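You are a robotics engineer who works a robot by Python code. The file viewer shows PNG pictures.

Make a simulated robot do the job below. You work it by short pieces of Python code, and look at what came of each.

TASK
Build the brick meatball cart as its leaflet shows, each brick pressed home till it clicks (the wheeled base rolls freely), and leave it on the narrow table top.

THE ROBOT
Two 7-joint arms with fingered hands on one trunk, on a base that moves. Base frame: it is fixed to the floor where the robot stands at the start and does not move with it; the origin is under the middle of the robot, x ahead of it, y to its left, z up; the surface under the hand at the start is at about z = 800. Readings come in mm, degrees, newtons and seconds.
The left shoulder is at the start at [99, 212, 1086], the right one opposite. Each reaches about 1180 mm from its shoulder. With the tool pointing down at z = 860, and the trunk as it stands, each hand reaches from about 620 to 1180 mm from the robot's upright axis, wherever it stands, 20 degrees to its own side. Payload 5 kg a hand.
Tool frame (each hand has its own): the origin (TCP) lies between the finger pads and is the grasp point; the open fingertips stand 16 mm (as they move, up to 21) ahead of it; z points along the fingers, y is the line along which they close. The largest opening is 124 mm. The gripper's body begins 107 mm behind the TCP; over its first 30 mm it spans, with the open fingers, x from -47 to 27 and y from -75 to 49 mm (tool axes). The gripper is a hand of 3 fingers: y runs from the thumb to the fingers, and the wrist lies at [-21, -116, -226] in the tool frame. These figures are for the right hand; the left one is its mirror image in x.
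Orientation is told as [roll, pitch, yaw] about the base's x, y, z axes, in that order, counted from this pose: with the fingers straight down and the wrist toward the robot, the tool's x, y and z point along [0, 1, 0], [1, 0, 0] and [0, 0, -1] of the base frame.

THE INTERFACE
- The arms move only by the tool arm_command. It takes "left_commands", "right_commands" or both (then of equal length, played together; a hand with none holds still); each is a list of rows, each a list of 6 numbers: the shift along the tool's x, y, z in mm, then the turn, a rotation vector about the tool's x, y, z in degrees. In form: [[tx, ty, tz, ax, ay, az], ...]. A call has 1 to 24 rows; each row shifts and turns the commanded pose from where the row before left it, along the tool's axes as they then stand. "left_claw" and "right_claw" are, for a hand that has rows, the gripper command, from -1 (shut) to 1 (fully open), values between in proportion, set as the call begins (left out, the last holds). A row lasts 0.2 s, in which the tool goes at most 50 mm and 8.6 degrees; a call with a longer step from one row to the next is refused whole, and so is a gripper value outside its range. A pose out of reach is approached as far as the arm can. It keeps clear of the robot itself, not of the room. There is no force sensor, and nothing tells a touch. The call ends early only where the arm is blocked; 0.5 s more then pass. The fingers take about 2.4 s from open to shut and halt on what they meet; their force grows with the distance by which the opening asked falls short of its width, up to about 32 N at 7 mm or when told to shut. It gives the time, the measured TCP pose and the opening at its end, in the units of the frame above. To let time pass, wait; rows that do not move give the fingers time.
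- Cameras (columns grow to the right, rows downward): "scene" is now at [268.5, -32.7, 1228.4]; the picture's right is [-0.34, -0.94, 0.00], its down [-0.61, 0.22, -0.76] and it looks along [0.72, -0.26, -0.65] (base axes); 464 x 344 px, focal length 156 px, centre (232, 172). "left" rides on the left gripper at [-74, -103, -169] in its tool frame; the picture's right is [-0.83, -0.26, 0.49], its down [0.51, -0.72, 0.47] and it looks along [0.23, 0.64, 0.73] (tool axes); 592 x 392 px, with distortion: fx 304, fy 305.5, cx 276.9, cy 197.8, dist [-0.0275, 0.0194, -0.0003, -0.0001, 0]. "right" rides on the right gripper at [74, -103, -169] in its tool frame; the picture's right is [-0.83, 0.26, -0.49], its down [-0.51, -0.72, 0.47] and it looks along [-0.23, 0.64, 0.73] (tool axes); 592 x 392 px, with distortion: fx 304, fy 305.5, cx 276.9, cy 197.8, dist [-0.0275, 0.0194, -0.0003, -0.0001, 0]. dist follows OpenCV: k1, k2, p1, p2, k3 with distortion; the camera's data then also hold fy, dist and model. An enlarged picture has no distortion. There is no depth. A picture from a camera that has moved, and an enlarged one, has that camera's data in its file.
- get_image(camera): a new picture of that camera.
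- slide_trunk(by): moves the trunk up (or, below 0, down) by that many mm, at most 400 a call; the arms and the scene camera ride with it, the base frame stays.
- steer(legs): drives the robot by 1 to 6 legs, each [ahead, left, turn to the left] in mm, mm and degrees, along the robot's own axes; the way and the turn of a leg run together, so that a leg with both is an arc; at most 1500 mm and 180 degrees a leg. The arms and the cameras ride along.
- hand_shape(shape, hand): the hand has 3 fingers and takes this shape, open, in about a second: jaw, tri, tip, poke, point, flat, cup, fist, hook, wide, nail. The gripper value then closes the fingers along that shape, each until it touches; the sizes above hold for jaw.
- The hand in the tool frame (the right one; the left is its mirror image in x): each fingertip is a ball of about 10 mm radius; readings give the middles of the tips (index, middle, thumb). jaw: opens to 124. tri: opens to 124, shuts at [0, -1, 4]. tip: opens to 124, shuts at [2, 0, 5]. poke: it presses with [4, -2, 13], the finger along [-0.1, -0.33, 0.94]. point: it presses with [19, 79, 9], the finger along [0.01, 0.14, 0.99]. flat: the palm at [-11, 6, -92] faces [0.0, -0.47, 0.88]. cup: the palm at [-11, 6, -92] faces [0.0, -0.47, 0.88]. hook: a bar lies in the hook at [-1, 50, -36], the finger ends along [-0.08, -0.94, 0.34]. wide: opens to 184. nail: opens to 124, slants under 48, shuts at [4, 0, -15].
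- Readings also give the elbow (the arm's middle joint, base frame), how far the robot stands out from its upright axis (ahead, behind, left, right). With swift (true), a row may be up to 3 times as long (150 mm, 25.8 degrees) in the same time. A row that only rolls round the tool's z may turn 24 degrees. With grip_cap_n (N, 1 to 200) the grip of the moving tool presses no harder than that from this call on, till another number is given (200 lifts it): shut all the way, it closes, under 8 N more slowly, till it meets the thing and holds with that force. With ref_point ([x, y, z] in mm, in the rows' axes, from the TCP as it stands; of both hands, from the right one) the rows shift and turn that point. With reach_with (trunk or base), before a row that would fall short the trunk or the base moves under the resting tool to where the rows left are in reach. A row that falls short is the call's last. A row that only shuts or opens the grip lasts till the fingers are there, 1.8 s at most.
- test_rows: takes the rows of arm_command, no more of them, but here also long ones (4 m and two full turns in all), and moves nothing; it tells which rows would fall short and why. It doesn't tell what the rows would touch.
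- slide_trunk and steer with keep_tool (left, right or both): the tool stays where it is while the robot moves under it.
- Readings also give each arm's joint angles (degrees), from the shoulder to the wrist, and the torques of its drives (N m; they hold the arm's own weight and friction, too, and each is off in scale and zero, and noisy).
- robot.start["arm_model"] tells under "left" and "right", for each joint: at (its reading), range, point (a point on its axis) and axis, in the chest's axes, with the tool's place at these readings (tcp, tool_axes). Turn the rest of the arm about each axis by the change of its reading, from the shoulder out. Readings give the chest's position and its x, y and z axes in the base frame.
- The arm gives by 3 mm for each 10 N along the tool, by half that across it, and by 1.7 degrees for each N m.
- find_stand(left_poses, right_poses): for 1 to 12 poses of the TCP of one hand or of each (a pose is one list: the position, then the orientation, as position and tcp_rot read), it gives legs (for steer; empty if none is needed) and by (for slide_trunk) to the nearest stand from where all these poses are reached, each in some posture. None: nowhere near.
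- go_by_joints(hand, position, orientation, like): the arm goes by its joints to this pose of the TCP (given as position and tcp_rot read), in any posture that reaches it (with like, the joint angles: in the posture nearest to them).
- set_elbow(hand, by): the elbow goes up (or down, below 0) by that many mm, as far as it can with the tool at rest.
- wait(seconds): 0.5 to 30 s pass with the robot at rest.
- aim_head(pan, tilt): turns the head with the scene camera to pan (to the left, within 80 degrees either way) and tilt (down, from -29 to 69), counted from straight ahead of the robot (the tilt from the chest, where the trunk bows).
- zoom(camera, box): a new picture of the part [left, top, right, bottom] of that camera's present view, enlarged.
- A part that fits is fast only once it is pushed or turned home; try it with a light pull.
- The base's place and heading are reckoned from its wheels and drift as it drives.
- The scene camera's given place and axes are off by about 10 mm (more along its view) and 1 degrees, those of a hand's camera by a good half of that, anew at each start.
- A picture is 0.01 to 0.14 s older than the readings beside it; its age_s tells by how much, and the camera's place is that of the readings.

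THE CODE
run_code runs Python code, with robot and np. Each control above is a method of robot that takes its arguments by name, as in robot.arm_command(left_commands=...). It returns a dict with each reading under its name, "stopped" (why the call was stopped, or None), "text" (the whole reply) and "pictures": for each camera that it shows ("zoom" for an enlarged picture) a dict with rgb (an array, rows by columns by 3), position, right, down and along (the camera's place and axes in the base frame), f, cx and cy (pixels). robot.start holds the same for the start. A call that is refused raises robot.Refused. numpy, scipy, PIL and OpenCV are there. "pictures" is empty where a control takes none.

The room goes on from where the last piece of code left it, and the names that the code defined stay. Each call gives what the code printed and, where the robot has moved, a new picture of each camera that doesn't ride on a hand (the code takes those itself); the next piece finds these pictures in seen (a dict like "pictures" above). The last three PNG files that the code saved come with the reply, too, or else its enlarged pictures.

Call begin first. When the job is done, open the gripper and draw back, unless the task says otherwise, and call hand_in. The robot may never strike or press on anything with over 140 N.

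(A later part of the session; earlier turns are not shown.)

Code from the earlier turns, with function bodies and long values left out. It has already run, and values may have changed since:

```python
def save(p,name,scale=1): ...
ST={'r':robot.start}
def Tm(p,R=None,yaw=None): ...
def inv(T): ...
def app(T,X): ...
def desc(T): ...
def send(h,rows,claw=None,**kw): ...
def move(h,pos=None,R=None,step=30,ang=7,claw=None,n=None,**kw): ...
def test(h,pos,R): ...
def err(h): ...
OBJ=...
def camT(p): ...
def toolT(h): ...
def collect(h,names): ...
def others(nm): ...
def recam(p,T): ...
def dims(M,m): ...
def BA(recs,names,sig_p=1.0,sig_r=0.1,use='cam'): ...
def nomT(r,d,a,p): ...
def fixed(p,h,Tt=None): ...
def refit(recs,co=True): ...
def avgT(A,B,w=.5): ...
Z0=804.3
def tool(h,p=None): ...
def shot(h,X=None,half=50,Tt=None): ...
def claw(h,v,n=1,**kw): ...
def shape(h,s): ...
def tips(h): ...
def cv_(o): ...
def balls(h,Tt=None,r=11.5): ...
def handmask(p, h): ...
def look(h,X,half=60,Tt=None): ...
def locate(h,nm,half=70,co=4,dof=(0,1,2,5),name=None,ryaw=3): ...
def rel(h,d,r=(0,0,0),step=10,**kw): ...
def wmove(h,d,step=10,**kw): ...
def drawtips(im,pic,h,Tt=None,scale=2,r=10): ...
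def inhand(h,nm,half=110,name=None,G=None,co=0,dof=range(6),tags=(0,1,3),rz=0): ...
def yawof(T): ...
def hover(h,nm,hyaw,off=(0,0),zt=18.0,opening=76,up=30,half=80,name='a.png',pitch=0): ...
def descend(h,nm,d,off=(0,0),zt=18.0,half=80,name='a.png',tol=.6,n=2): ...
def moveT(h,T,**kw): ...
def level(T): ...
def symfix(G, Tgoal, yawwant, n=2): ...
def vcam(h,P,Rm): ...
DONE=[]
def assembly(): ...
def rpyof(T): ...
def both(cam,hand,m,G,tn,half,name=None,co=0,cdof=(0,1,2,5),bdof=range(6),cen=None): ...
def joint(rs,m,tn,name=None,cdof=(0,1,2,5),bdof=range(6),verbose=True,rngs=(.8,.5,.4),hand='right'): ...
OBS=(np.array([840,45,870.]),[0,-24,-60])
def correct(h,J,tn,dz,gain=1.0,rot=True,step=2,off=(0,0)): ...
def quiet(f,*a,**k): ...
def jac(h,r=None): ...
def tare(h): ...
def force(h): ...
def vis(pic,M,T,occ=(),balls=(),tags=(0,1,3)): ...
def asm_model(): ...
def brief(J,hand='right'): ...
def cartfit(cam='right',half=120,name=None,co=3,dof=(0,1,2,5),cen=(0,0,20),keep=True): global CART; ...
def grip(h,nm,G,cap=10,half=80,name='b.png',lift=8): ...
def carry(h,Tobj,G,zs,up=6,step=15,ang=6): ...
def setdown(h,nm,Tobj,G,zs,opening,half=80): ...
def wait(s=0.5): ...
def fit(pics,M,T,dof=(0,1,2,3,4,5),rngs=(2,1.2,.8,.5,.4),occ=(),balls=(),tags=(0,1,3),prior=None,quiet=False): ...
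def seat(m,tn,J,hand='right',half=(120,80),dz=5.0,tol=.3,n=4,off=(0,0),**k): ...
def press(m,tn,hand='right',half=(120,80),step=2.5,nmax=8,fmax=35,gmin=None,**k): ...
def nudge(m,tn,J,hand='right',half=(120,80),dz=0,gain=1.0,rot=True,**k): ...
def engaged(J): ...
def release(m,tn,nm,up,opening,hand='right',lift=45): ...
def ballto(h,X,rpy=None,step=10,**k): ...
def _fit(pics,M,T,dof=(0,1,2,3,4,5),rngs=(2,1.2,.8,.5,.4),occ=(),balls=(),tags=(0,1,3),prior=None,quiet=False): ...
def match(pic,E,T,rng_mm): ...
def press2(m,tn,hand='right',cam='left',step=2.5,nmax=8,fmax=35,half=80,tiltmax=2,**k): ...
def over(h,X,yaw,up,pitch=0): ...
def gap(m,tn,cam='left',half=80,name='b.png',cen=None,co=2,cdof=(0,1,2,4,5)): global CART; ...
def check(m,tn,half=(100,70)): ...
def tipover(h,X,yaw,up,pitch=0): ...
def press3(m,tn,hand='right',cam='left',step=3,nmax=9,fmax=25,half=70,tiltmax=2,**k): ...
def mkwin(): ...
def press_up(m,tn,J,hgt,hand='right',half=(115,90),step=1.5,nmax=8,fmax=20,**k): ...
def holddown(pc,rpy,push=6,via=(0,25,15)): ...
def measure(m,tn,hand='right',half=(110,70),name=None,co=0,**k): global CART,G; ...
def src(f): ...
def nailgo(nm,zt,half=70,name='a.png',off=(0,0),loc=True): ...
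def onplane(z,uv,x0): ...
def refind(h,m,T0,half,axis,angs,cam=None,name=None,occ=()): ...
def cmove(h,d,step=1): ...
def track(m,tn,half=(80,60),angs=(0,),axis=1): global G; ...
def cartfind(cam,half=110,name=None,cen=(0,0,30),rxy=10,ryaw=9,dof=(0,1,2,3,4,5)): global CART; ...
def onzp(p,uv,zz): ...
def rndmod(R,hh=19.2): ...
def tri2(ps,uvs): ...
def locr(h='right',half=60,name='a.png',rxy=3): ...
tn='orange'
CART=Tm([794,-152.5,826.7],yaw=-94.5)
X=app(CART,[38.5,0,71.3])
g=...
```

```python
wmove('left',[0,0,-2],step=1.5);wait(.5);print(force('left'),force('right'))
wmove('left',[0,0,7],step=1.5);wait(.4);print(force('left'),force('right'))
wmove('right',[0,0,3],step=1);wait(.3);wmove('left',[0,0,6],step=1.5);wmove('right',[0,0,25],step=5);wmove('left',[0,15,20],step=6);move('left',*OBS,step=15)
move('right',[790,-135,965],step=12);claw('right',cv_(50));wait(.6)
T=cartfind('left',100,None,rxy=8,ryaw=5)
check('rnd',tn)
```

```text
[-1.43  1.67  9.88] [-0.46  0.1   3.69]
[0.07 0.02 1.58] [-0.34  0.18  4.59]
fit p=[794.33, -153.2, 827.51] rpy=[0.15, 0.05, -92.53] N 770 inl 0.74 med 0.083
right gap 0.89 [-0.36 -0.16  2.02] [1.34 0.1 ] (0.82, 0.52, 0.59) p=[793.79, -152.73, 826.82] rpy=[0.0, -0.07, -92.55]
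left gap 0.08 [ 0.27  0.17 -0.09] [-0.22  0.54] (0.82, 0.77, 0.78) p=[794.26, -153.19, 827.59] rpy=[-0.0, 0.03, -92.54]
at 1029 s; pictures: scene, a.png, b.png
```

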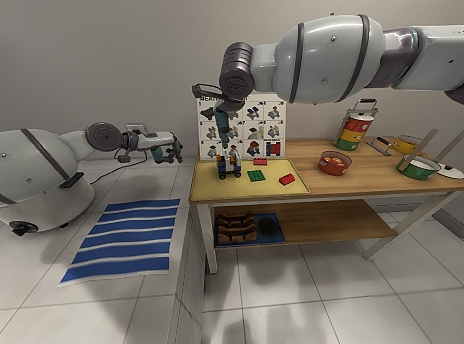

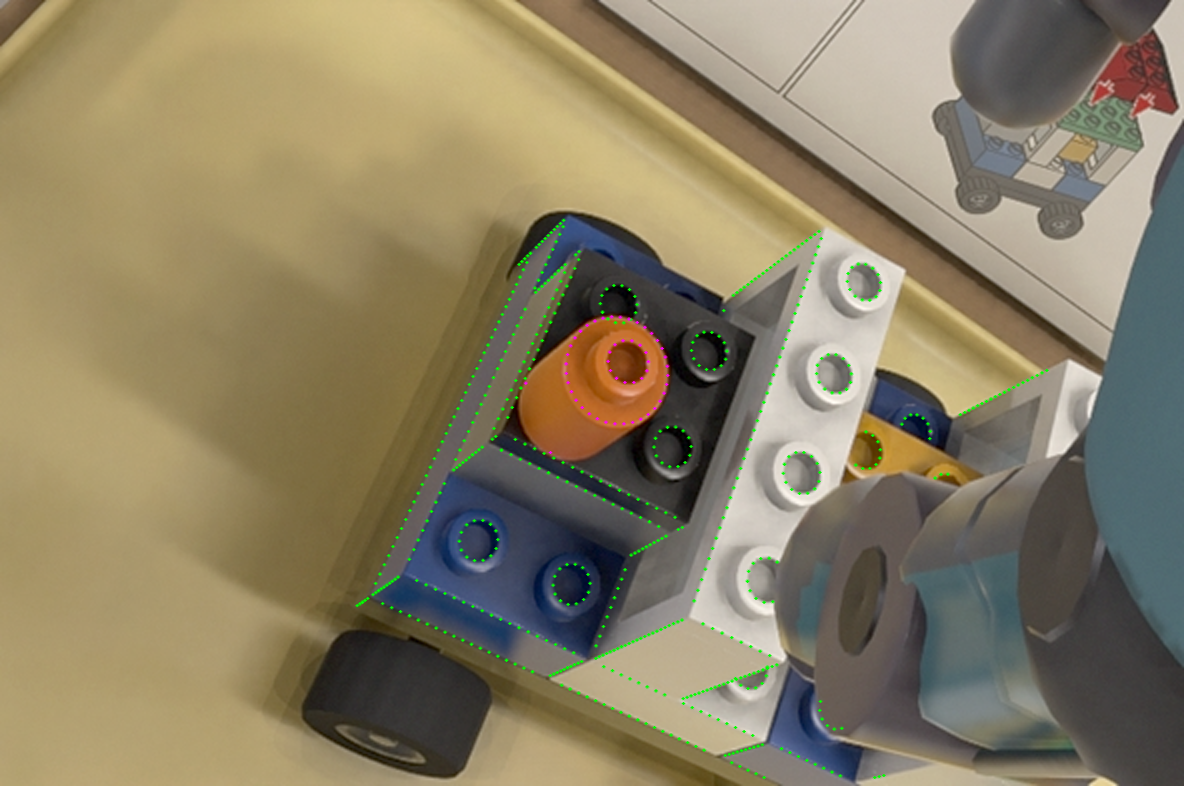

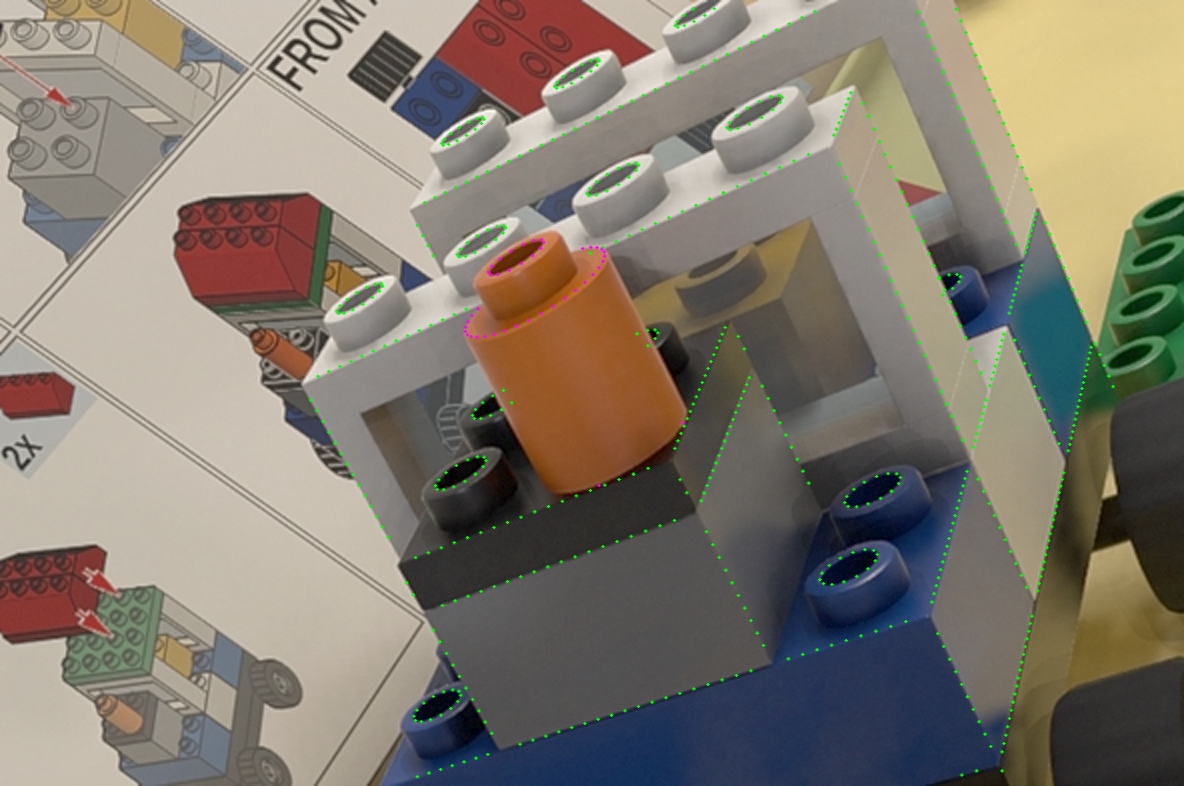

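```python
DONE.append(('rnd','orange'));OBJ.pop('orange',None);tn='green'
move('right',[741,-264,965],[0,0,-3.5],step=15)
shape('right','tri')
for o in (80,74,68,62,58):
    claw('right',cv_(o));wait(.7);print(o,ST['r']['right_opening'],tips('right').tolist())
claw('right',cv_(72));move('right',[741,-264,865],step=15);wait(.6)
T,z=locate('right','green',110,name='a.png');OBJ['green']=('p44',T)
print(app(inv(T)@z['Tt'],tips('right')))
z2=shot('left',[760,-270,830],120);save(z2['rgb'],'b.png',2)
```

```text
80 80.5 [[11.7, 49.5, 5.2], [-13.1, 49.8, 5.5], [0.5, -50.1, 3.8]]
74 72.8 [[12.8, 46.3, 4.9], [-12.8, 47.3, 4.6], [0.7, -48.1, 2.6]]
68 68.8 [[12.5, 43.7, 5.4], [-13.5, 43.3, 4.9], [0.2, -44.9, 2.9]]
62 61.5 [[12.6, 41.3, 5.1], [-12.9, 39.8, 5.7], [-0.2, -40.9, 2.8]]
58 58.1 [[12.4, 39.5, 5.3], [-11.8, 38.5, 4.6], [0.2, -38.8, 3.8]]
fit p=[739.64, -261.66, 804.05] rpy=[0.0, 0.0, -3.43] N 403 inl 0.94 med 0.031
[[ 46.33  11.73  59.38]
 [ 45.97 -11.17  59.75]
 [-44.45   0.29  61.04]]
at 1044 s; pictures: scene, a.png, b.png
```

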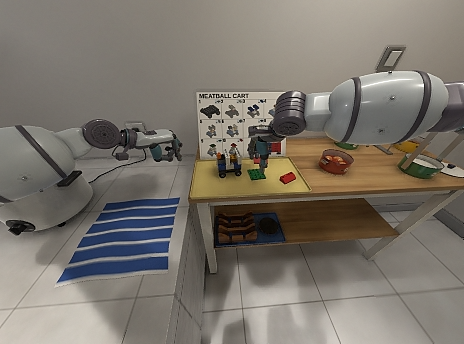

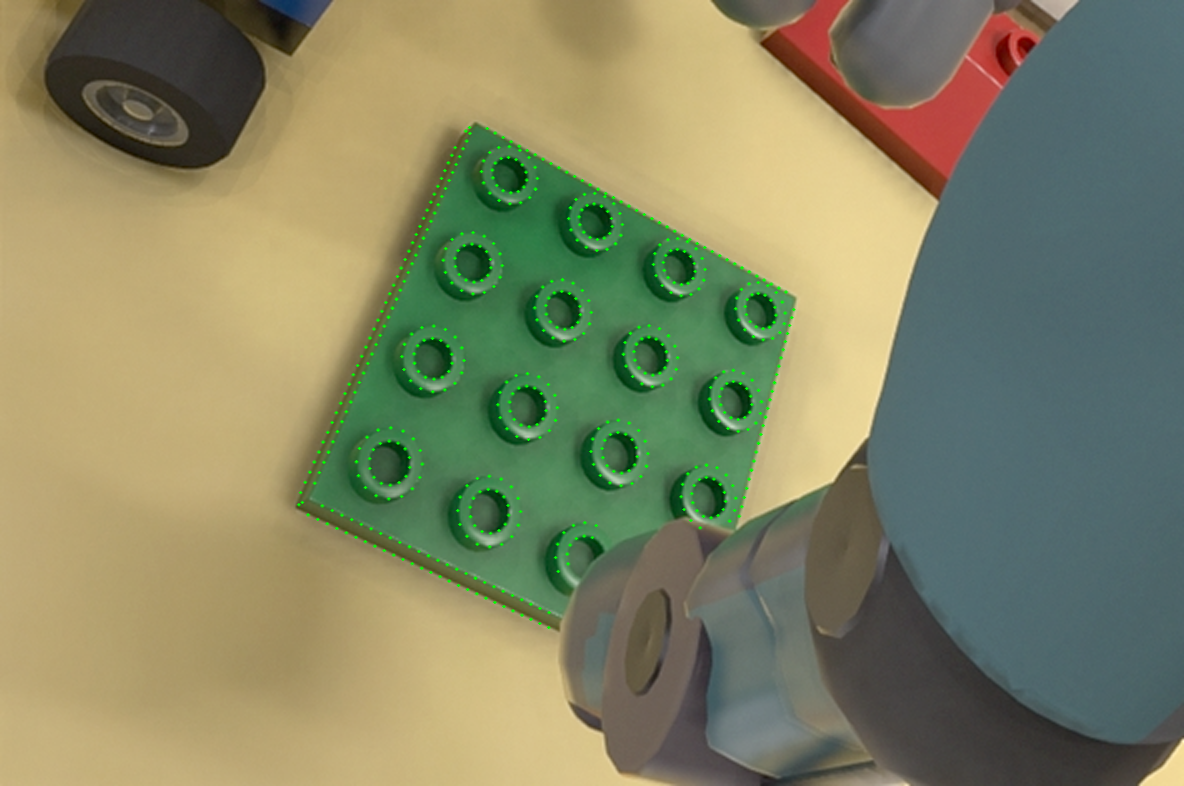

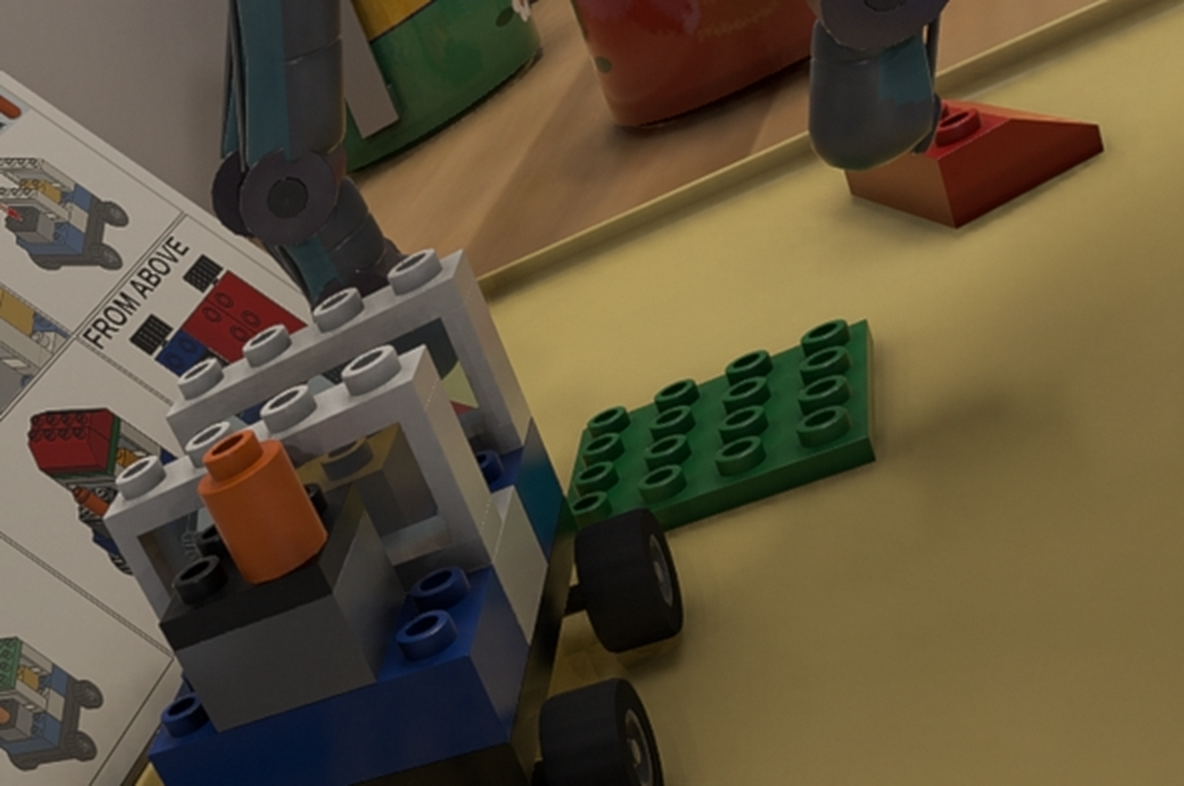

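```python
claw('right',cv_(70));move('right',None,[0,-1,yawof(T)]);wait(.6)
def tric():
    t=tips('right');return (t[0]+t[1])/4+t[2]/2
def trigo(nm,zt,half=110,name='a.png',off=(0,0),loc=True):
    m,T=OBJ[nm]
    if loc:
        T,z=locate('right',nm,half,name=name,co=2,ryaw=0);OBJ[nm]=(m,T)
    return app(T,[off[0],off[1],zt])-app(tool('right'),tric())
d=trigo('green',25,loc=False);wmove('right',d,step=8);wait(.6)
d=trigo('green',15);print(d);wmove('right',d,step=2);wait(.6);tare('right')
d=trigo('green',15);print(d);wmove('right',np.r_[d[:2]*.7,0],step=2)
for i in range(6):
    wmove('right',[0,0,-1.5],step=1.5);wait(.5);f=force('right');t=tips('right')
    print(f.round(1),app(tool('right'),t).round(1).tolist(),ST['r']['right_opening'])
    if f[2]>3.5: break
T,z=locate('right','green',110,co=2,ryaw=0,name='a.png');OBJ['green']=('p44',T);G=inv(z['Tt'])@T
print(app(inv(G),tips('right')))
z2=shot('left',[720,-262,815],60);save(z2['rgb'],'b.png',2)
```

```text
fit p=[739.56, -261.74, 804.7] rpy=[0.0, 0.0, -3.31] N 318 inl 0.99 med 0.032
[ -0.2   -0.28 -10.06]
fit p=[738.47, -261.87, 803.76] rpy=[0.0, 0.0, -3.3] N 314 inl 0.99 med 0.039
[0.33 0.2  0.18]
[ 0.2 -0.  -0.5] [[785.1, -253.4, 817.5], [782.5, -276.4, 817.7], [693.7, -259.5, 817.3]] 68.8
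[ 1.5 -0.6  0.5] [[785.3, -253.2, 816.9], [782.8, -276.2, 817.1], [694.0, -259.3, 816.8]] 69.4
[ 1.4 -0.3  2.6] [[784.7, -253.2, 815.3], [782.2, -276.2, 815.6], [693.8, -259.5, 815.6]] 69.1
[ 0.3 -0.7  8.8] [[784.6, -252.6, 815.3], [782.1, -275.6, 815.5], [692.9, -259.4, 815.2]] 70.3
fit p=[738.37, -261.21, 803.22] rpy=[0.0, 0.0, -3.36] N 315 inl 0.99 med 0.032
[[ 45.69  11.26  12.04]
 [ 44.52 -11.84  12.25]
 [-45.5   -0.85  11.95]]
at 1054 s; pictures: scene, a.png, b.png
```

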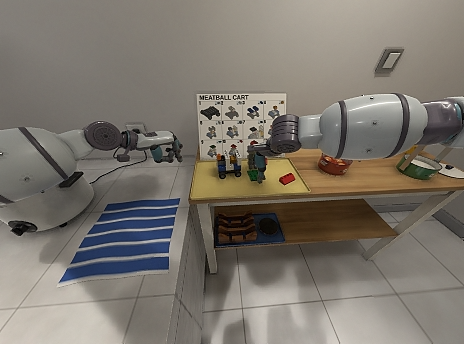

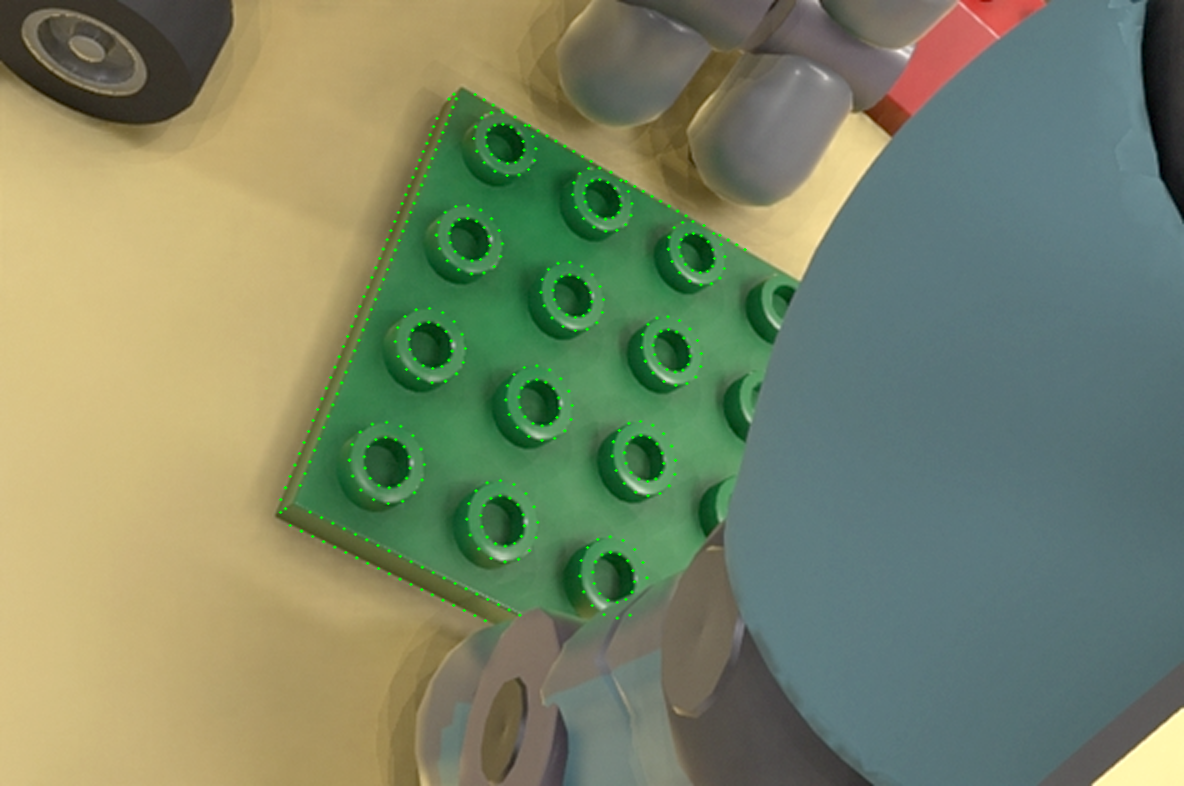

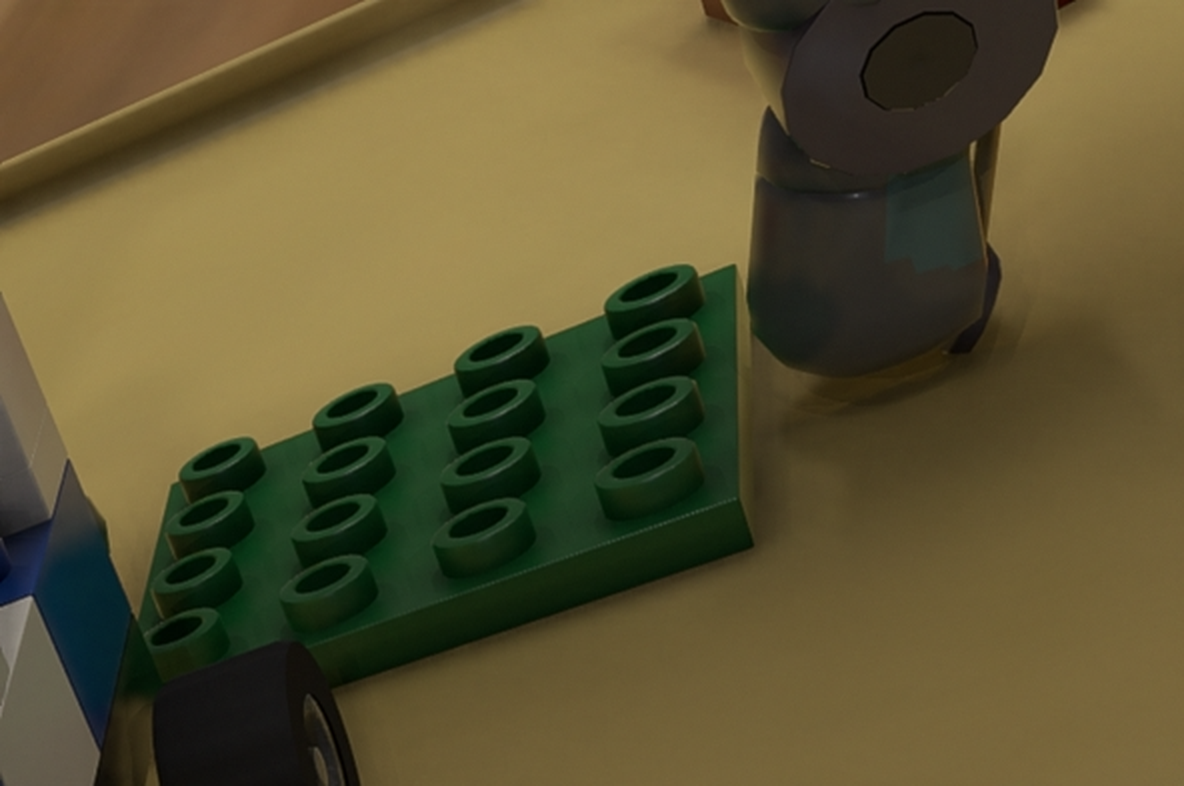

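```python
wmove('right',[0,0,1.2],step=1);wait(.5);print(force('right'))
claw('right',-1,grip_cap_n=6);wait(.7);print(force('right'))
G,T=inhand('right','green',110,G=G,co=3)
wmove('right',[0,0,7],step=2);wait(.8)
G,T=inhand('right','green',110,G=G,co=2,rz=3,name='a.png')
z2=shot('left',[720,-262,820],60);save(z2['rgb'],'b.png',2)
```

```text
[ 0.4  -0.23  5.58]
[-0.65  0.3   4.91]
fit p=[734.48, -260.92, 803.96] rpy=[0.07, 0.01, -3.81] N 275 inl 0.99 med 0.031
  G p=[0.87, -5.27, 16.39] rpy=[179.83, -1.19, 90.5] open 51.2 tips in obj [[37.2, 12.9, 11.7], [35.5, -12.7, 12.2], [-38.7, -1.3, 12.8]]
fit p=[733.65, -260.8, 804.09] rpy=[-0.05, -0.63, -3.38] N 258 inl 0.99 med 0.034
  G p=[0.37, -5.63, 20.55] rpy=[179.82, -0.41, 90.09] open 41.5 tips in obj [[33.4, 11.3, 15.2], [34.9, -12.3, 16.1], [-31.6, 0.1, 16.2]]
at 1059 s; pictures: scene, a.png, b.png
```

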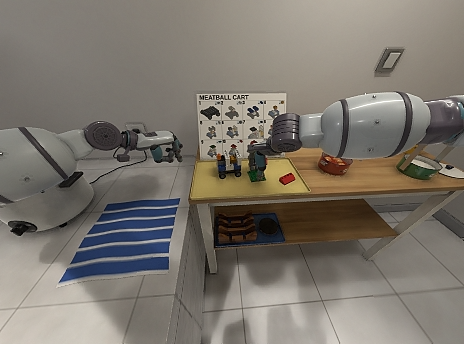

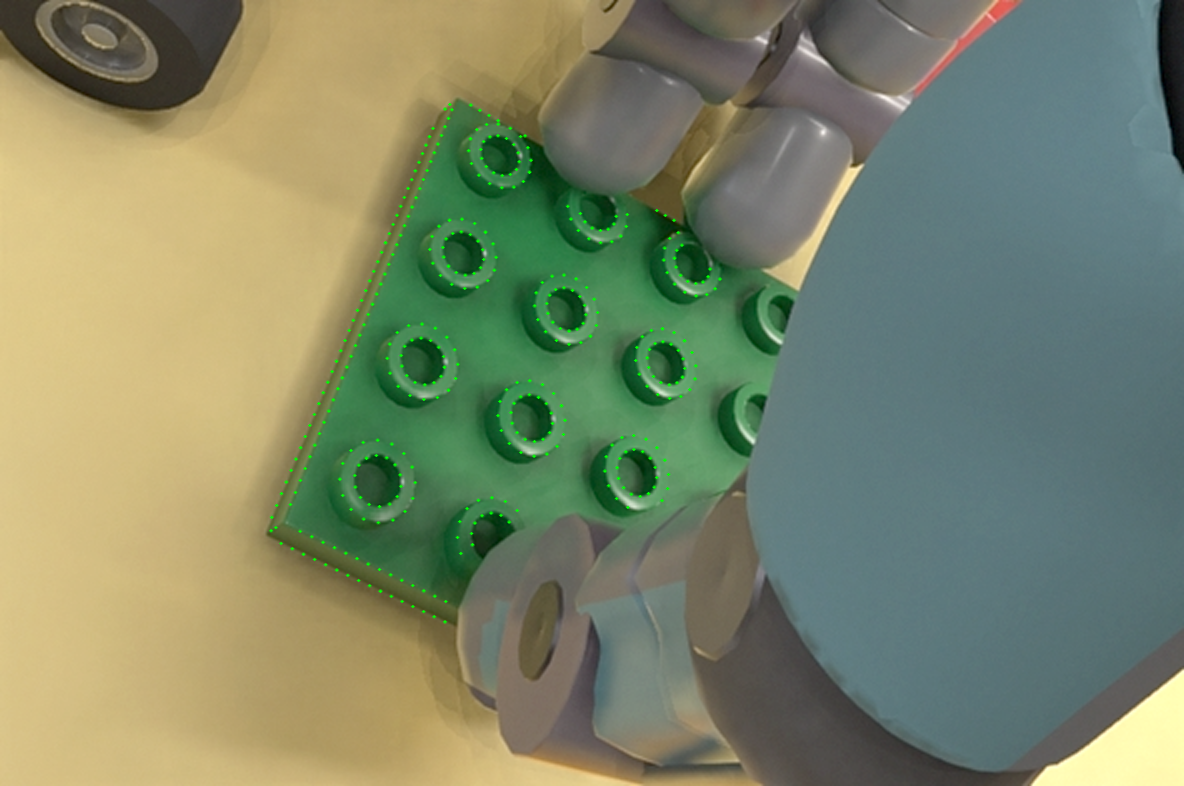

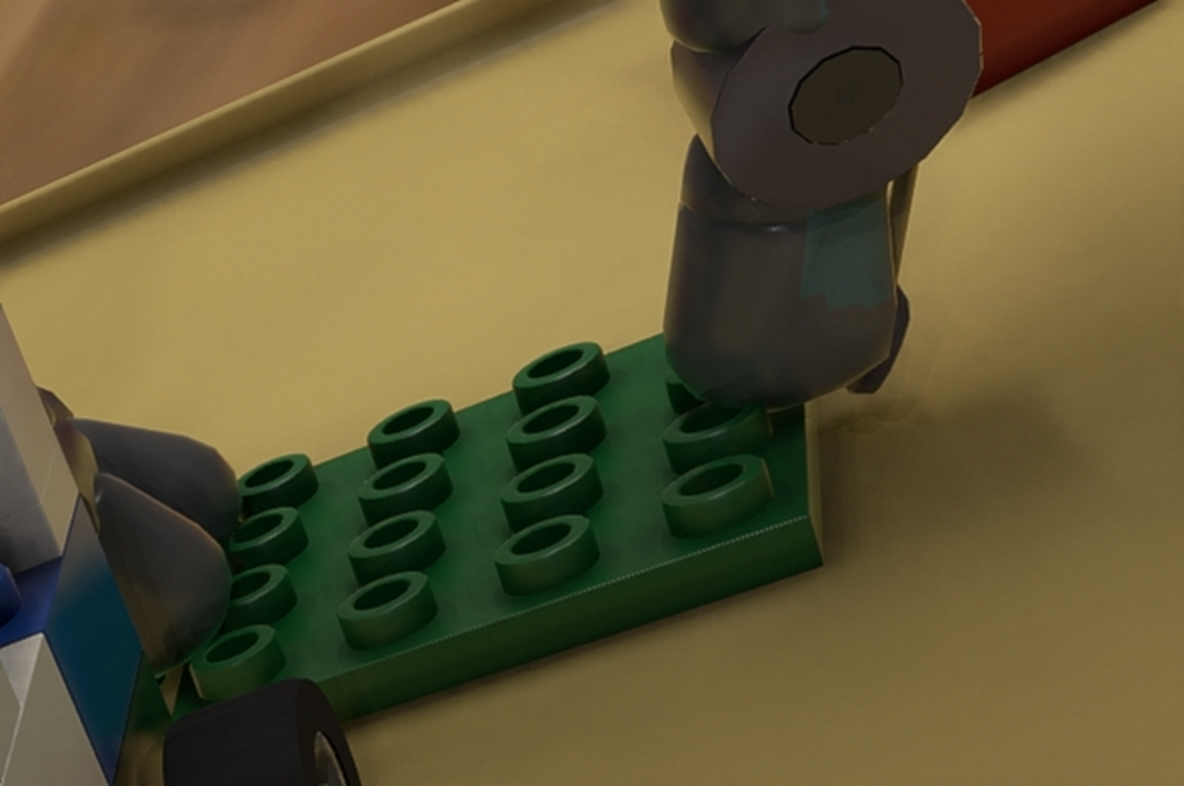

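```python
claw('right',cv_(56));wmove('right',[0,0,30],step=6);wait(.4)
OBJ['green']=('p44',Tm([733.7,-260.8,Z0],yaw=-3.4))
move('right',[720,-250,930],[0,0,-3.4],step=12);move('right',[740,-50,930],step=20)
move('left',np.array(OBS[0])+[-20,110,45],OBS[1],step=20)
shape('right','nail');ims=[]
for o in (72,68,64,60,56,52,48):
    claw('right',cv_(o));wait(.8);t=tips('right');print(o,ST['r']['right_opening'],t[[0,2]].tolist())
    if o in (64,60,56,52):
        z2=shot('left',app(tool('right'),[0,0,-15]),95);ims.append(z2['rgb'])
save(np.vstack([np.hstack(ims[:2]),np.hstack(ims[2:])]),'b.png')
```

```text
72 71.8 [[-0.4, 46.1, 4.5], [0.6, -46.3, 4.3]]
68 70.2 [[-0.2, 37.0, 2.7], [0.1, -38.1, 3.4]]
64 63.9 [[0.2, 41.3, -2.1], [-0.3, -42.9, -3.0]]
60 60.1 [[1.7, 39.0, -4.8], [0.8, -41.5, -5.2]]
56 55.4 [[2.3, 37.9, -8.5], [2.0, -39.6, -9.9]]
52 51.9 [[2.9, 35.2, -11.0], [2.9, -36.3, -12.7]]
48 48.3 [[3.3, 34.5, -15.5], [2.9, -34.5, -15.5]]
at 1081 s; pictures: scene, b.png
```

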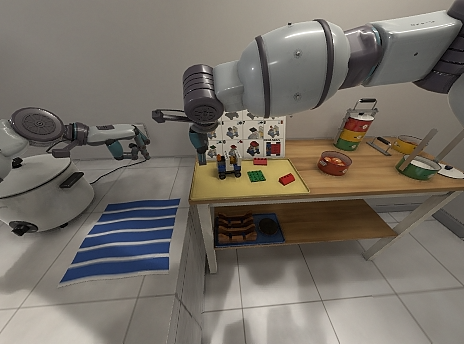

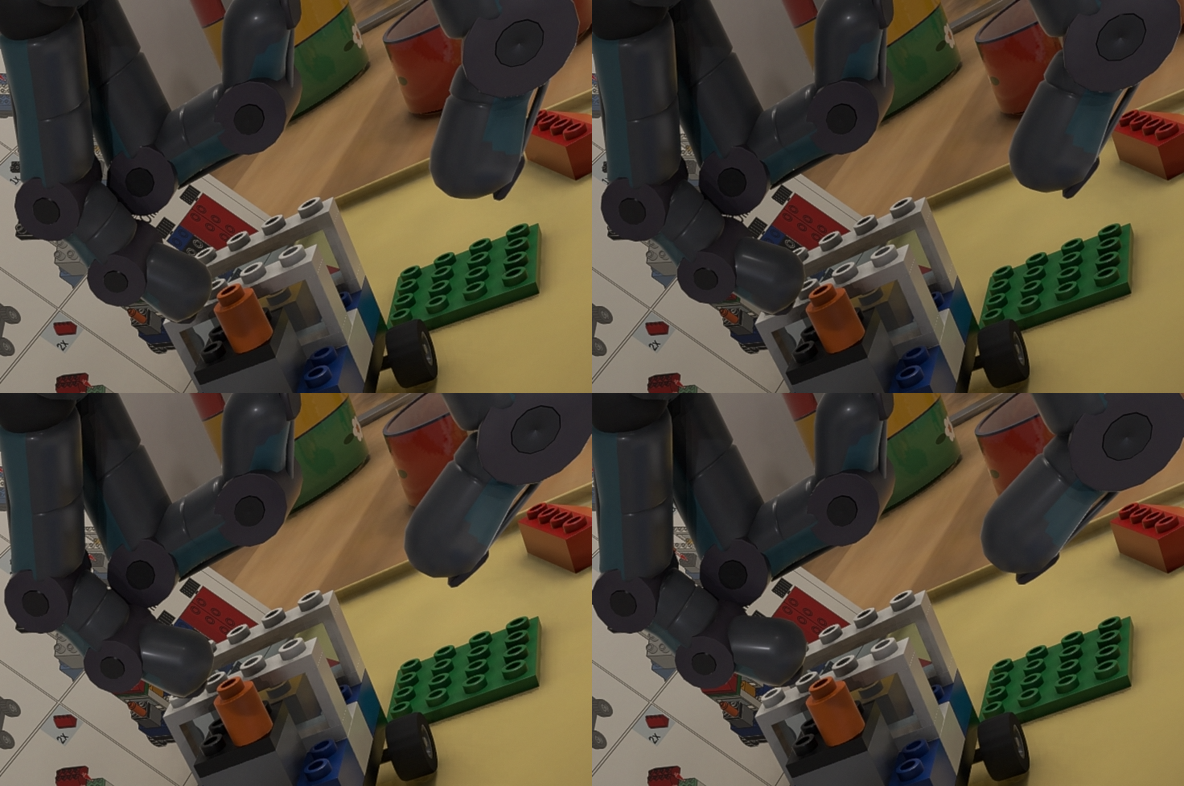

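```python
claw('right',cv_(66));claw('right',cv_(60));wait(.8);print(ST['r']['right_opening'],tips('right')[[0,2]].tolist())
move('right',[734,-262,935],step=20);move('right',[734,-262,850],step=15);move('left',*OBS,step=20);wait(.6)
T,z=locate('right','green',110,co=4,name='a.png');OBJ['green']=('p44',T)
d=nailgo('green',24,loc=False,off=(.5,0));wmove('right',d,step=6);wait(.6)
for k in range(2):
    d=nailgo('green',19,half=110,off=(.5,0));print(d);wmove('right',d*.9,step=2);wait(.6)
tare('right')
for i in range(8):
    wmove('right',[0,0,-1.5],step=1.5);wait(.5);f=force('right');t=tips('right')
    print(f.round(1),app(inv(OBJ['green'][1])@tool('right'),t[[0,2]]).round(1).tolist(),ST['r']['right_opening'])
    if f[2]>5.5: break
T,z=locate('right','green',110,co=2,ryaw=0,name='a.png');OBJ['green']=('p44',T);G=inv(z['Tt'])@T
print(app(inv(G),tips('right')))
z2=shot('left',[705,-260,812],45);save(z2['rgb'],'b.png',2)
```

```text
60.1 [[1.4, 38.8, -5.1], [1.4, -41.7, -6.2]]
fit p=[735.71, -260.46, 804.64] rpy=[0.0, 0.0, -3.48] N 358 inl 0.97 med 0.039
fit p=[735.76, -261.43, 804.3] rpy=[0.0, 0.0, -3.46] N 304 inl 0.98 med 0.036
[ 0.91  0.18 -5.38]
fit p=[736.01, -261.8, 803.89] rpy=[0.0, 0.0, -3.47] N 302 inl 0.99 med 0.038
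[ 0.05  0.49 -0.2 ]
[-1.3 -0.9  1.3] [[40.3, 0.2, 17.2], [-40.2, -0.0, 17.8]] 60.1
[ 0.8  0.2 -0.7] [[39.5, 0.1, 16.0], [-41.0, -0.2, 16.6]] 60.1
[-0.1 -0.2 -0.7] [[40.2, 0.8, 15.9], [-40.3, 0.6, 16.4]] 60.1
[ 0.9  0.9 -0.5] [[40.7, 0.9, 13.2], [-39.8, 0.6, 13.9]] 60.1
[-0.5 -1.2  3.4] [[39.3, 0.6, 12.7], [-41.2, 0.2, 13.6]] 60.0
[-0.1 -0.   5.1] [[40.5, 0.6, 12.3], [-40.8, 0.4, 13.2]] 59.7
[ 1.6 -1.2  8.5] [[39.9, 1.3, 11.5], [-41.5, -0.3, 12.7]] 60.3
fit p=[735.41, -261.49, 803.89] rpy=[0.0, 0.0, -3.44] N 288 inl 1.00 med 0.035
[[ 40.5    0.99  11.52]
 [ -2.92 -14.02  64.09]
 [-40.9   -0.51  12.66]]
at 1103 s; pictures: scene, a.png, b.png
```

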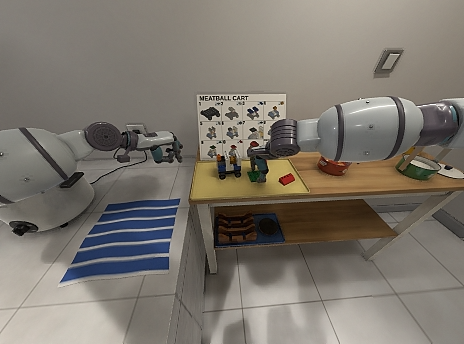

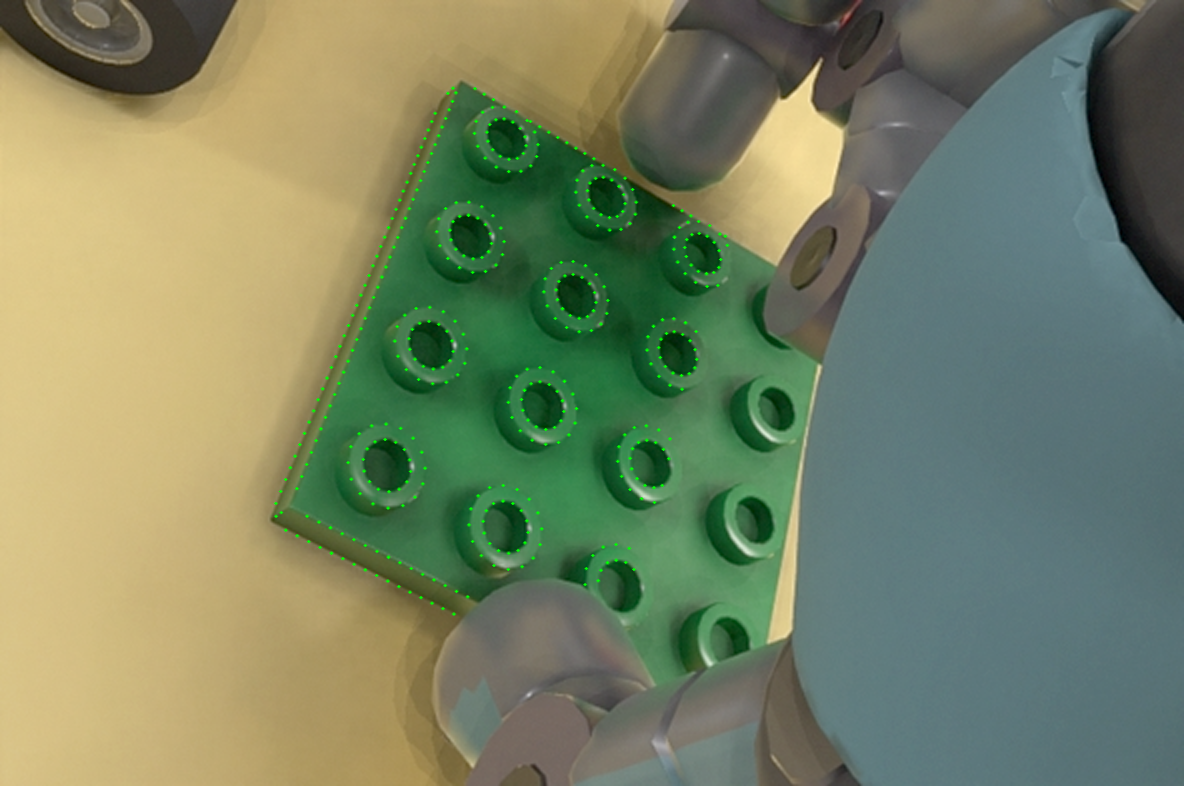

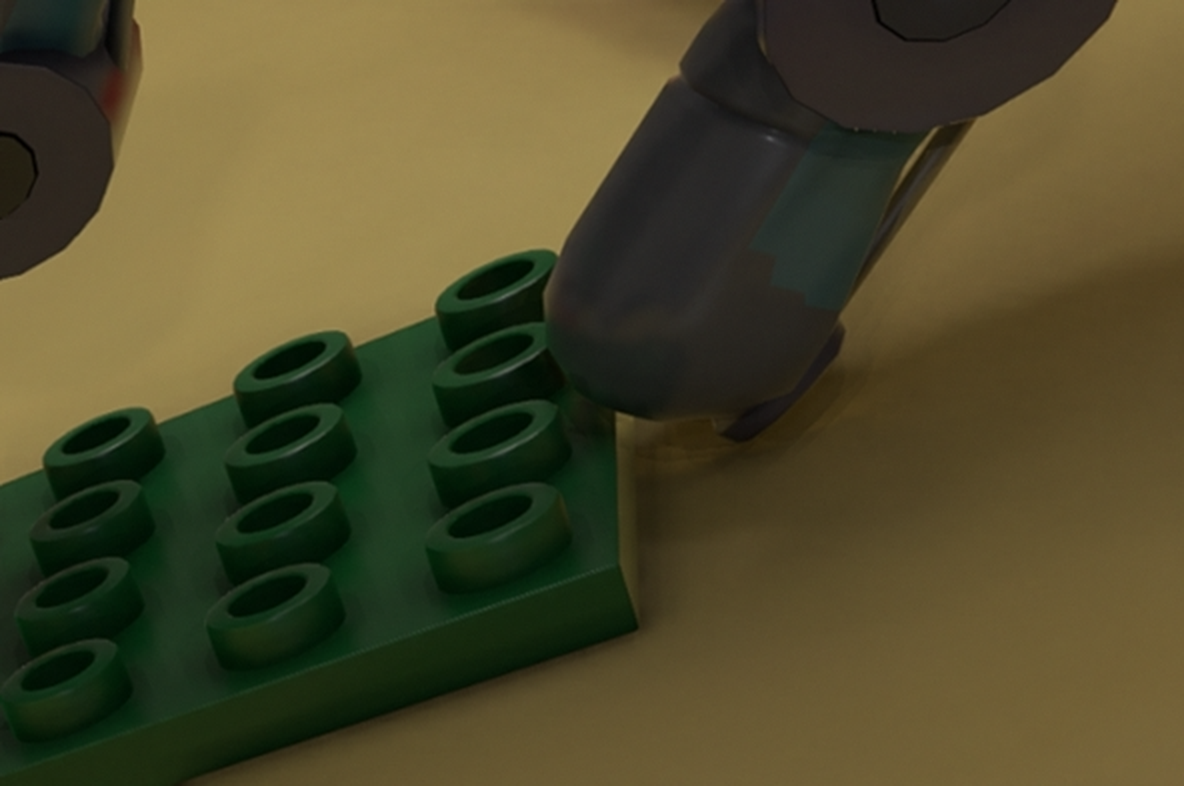

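```python
claw('right',-1,grip_cap_n=5);wait(.7);print(force('right'))
G,T=inhand('right','green',110,G=G,co=3,name='a.png')
z2=shot('left',[705,-260,812],45);save(z2['rgb'],'b.png',2)
```

```text
[ 1.64 -0.87  4.92]
fit p=[737.26, -261.42, 803.77] rpy=[0.13, -0.07, -3.75] N 271 inl 0.99 med 0.044
  G p=[1.52, 0.82, 4.73] rpy=[-179.98, -0.28, 90.49] open 54.5 tips in obj [[35.1, 1.0, 14.1], [-5.1, -14.2, 70.3], [-36.4, -0.4, 15.8]]
at 1104 s; pictures: scene, a.png, b.png
```

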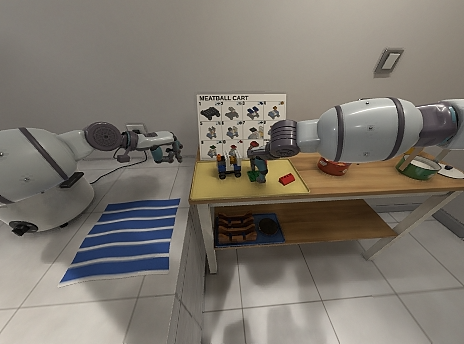

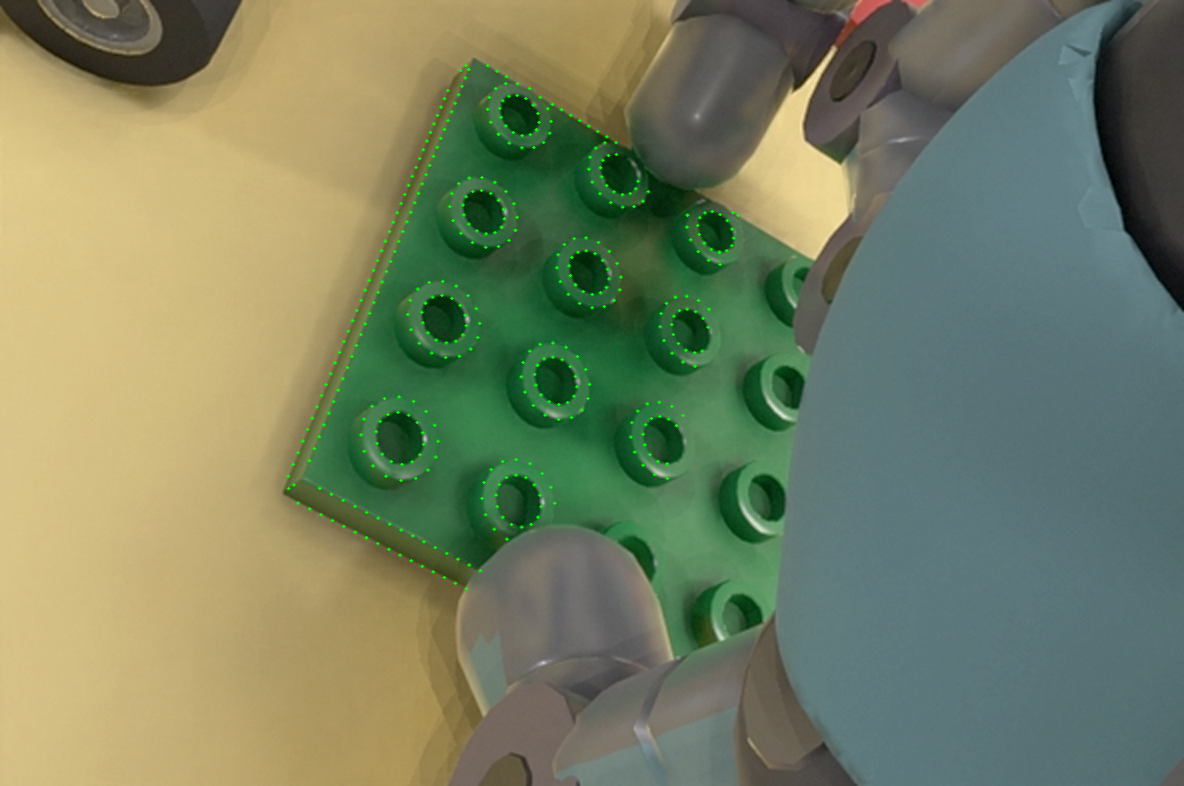

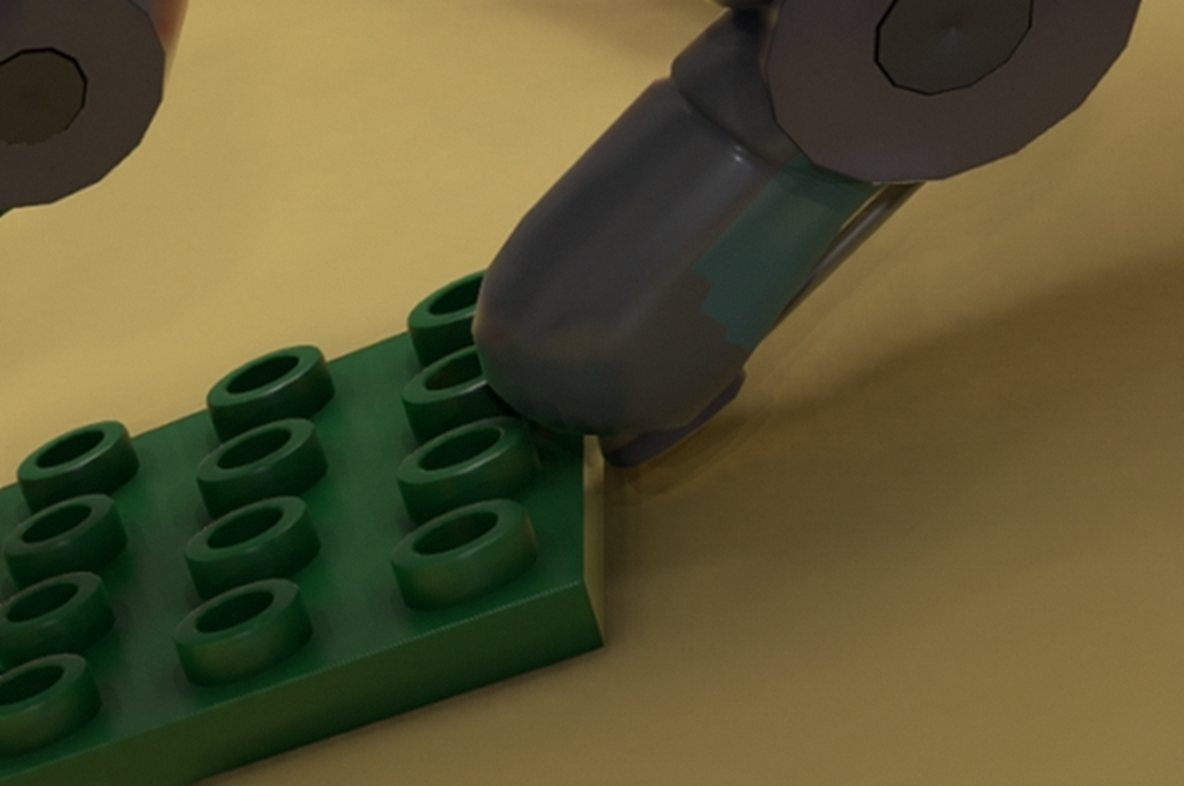

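```python
for i in range(4):
    wmove('right',[0,0,2],step=1);wait(.6);print(force('right').round(1))
    G,T=inhand('right','green',110,G=G,co=2,rz=2,name='a.png')
z2=shot('left',[715,-260,815],55);save(z2['rgb'],'b.png',2)
```

```text
[ 0.6 -0.5  1.5]
fit p=[739.13, -260.24, 803.61] rpy=[0.02, -0.15, -3.73] N 272 inl 0.99 med 0.045
  G p=[1.54, 0.39, 4.88] rpy=[-179.96, 0.01, 90.44] open 54.5 tips in obj [[35.6, 0.9, 14.1], [-4.4, -14.5, 73.0], [-37.7, -0.3, 14.7]]
[-0.4  0.3  0.2]
fit p=[738.29, -260.9, 806.2] rpy=[-2.69, -0.52, -3.73] N 277 inl 0.94 med 0.047
  G p=[1.36, 0.08, 5.21] rpy=[177.31, 0.3, 90.46] open 54.2 tips in obj [[36.0, 0.5, 14.3], [-3.7, -17.8, 72.6], [-37.3, -0.9, 15.2]]
[ 1.  -0.7 -0.8]
fit p=[737.13, -261.76, 807.45] rpy=[-6.58, -0.67, -3.82] N 275 inl 0.88 med 0.040
  G p=[0.95, -0.0, 5.61] rpy=[173.45, 0.47, 90.59] open 54.2 tips in obj [[34.4, -0.1, 14.6], [-3.3, -22.3, 71.7], [-37.2, -1.6, 15.6]]
[-1.9 -0.6  1.3]
fit p=[736.63, -262.18, 809.58] rpy=[-6.71, -0.66, -3.77] N 271 inl 0.98 med 0.046
  G p=[0.95, 0.1, 5.72] rpy=[173.35, 0.49, 90.49] open 54.2 tips in obj [[34.3, -0.2, 14.7], [-3.4, -22.4, 71.7], [-37.3, -1.6, 15.8]]
at 1110 s; pictures: scene, a.png, b.png
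```

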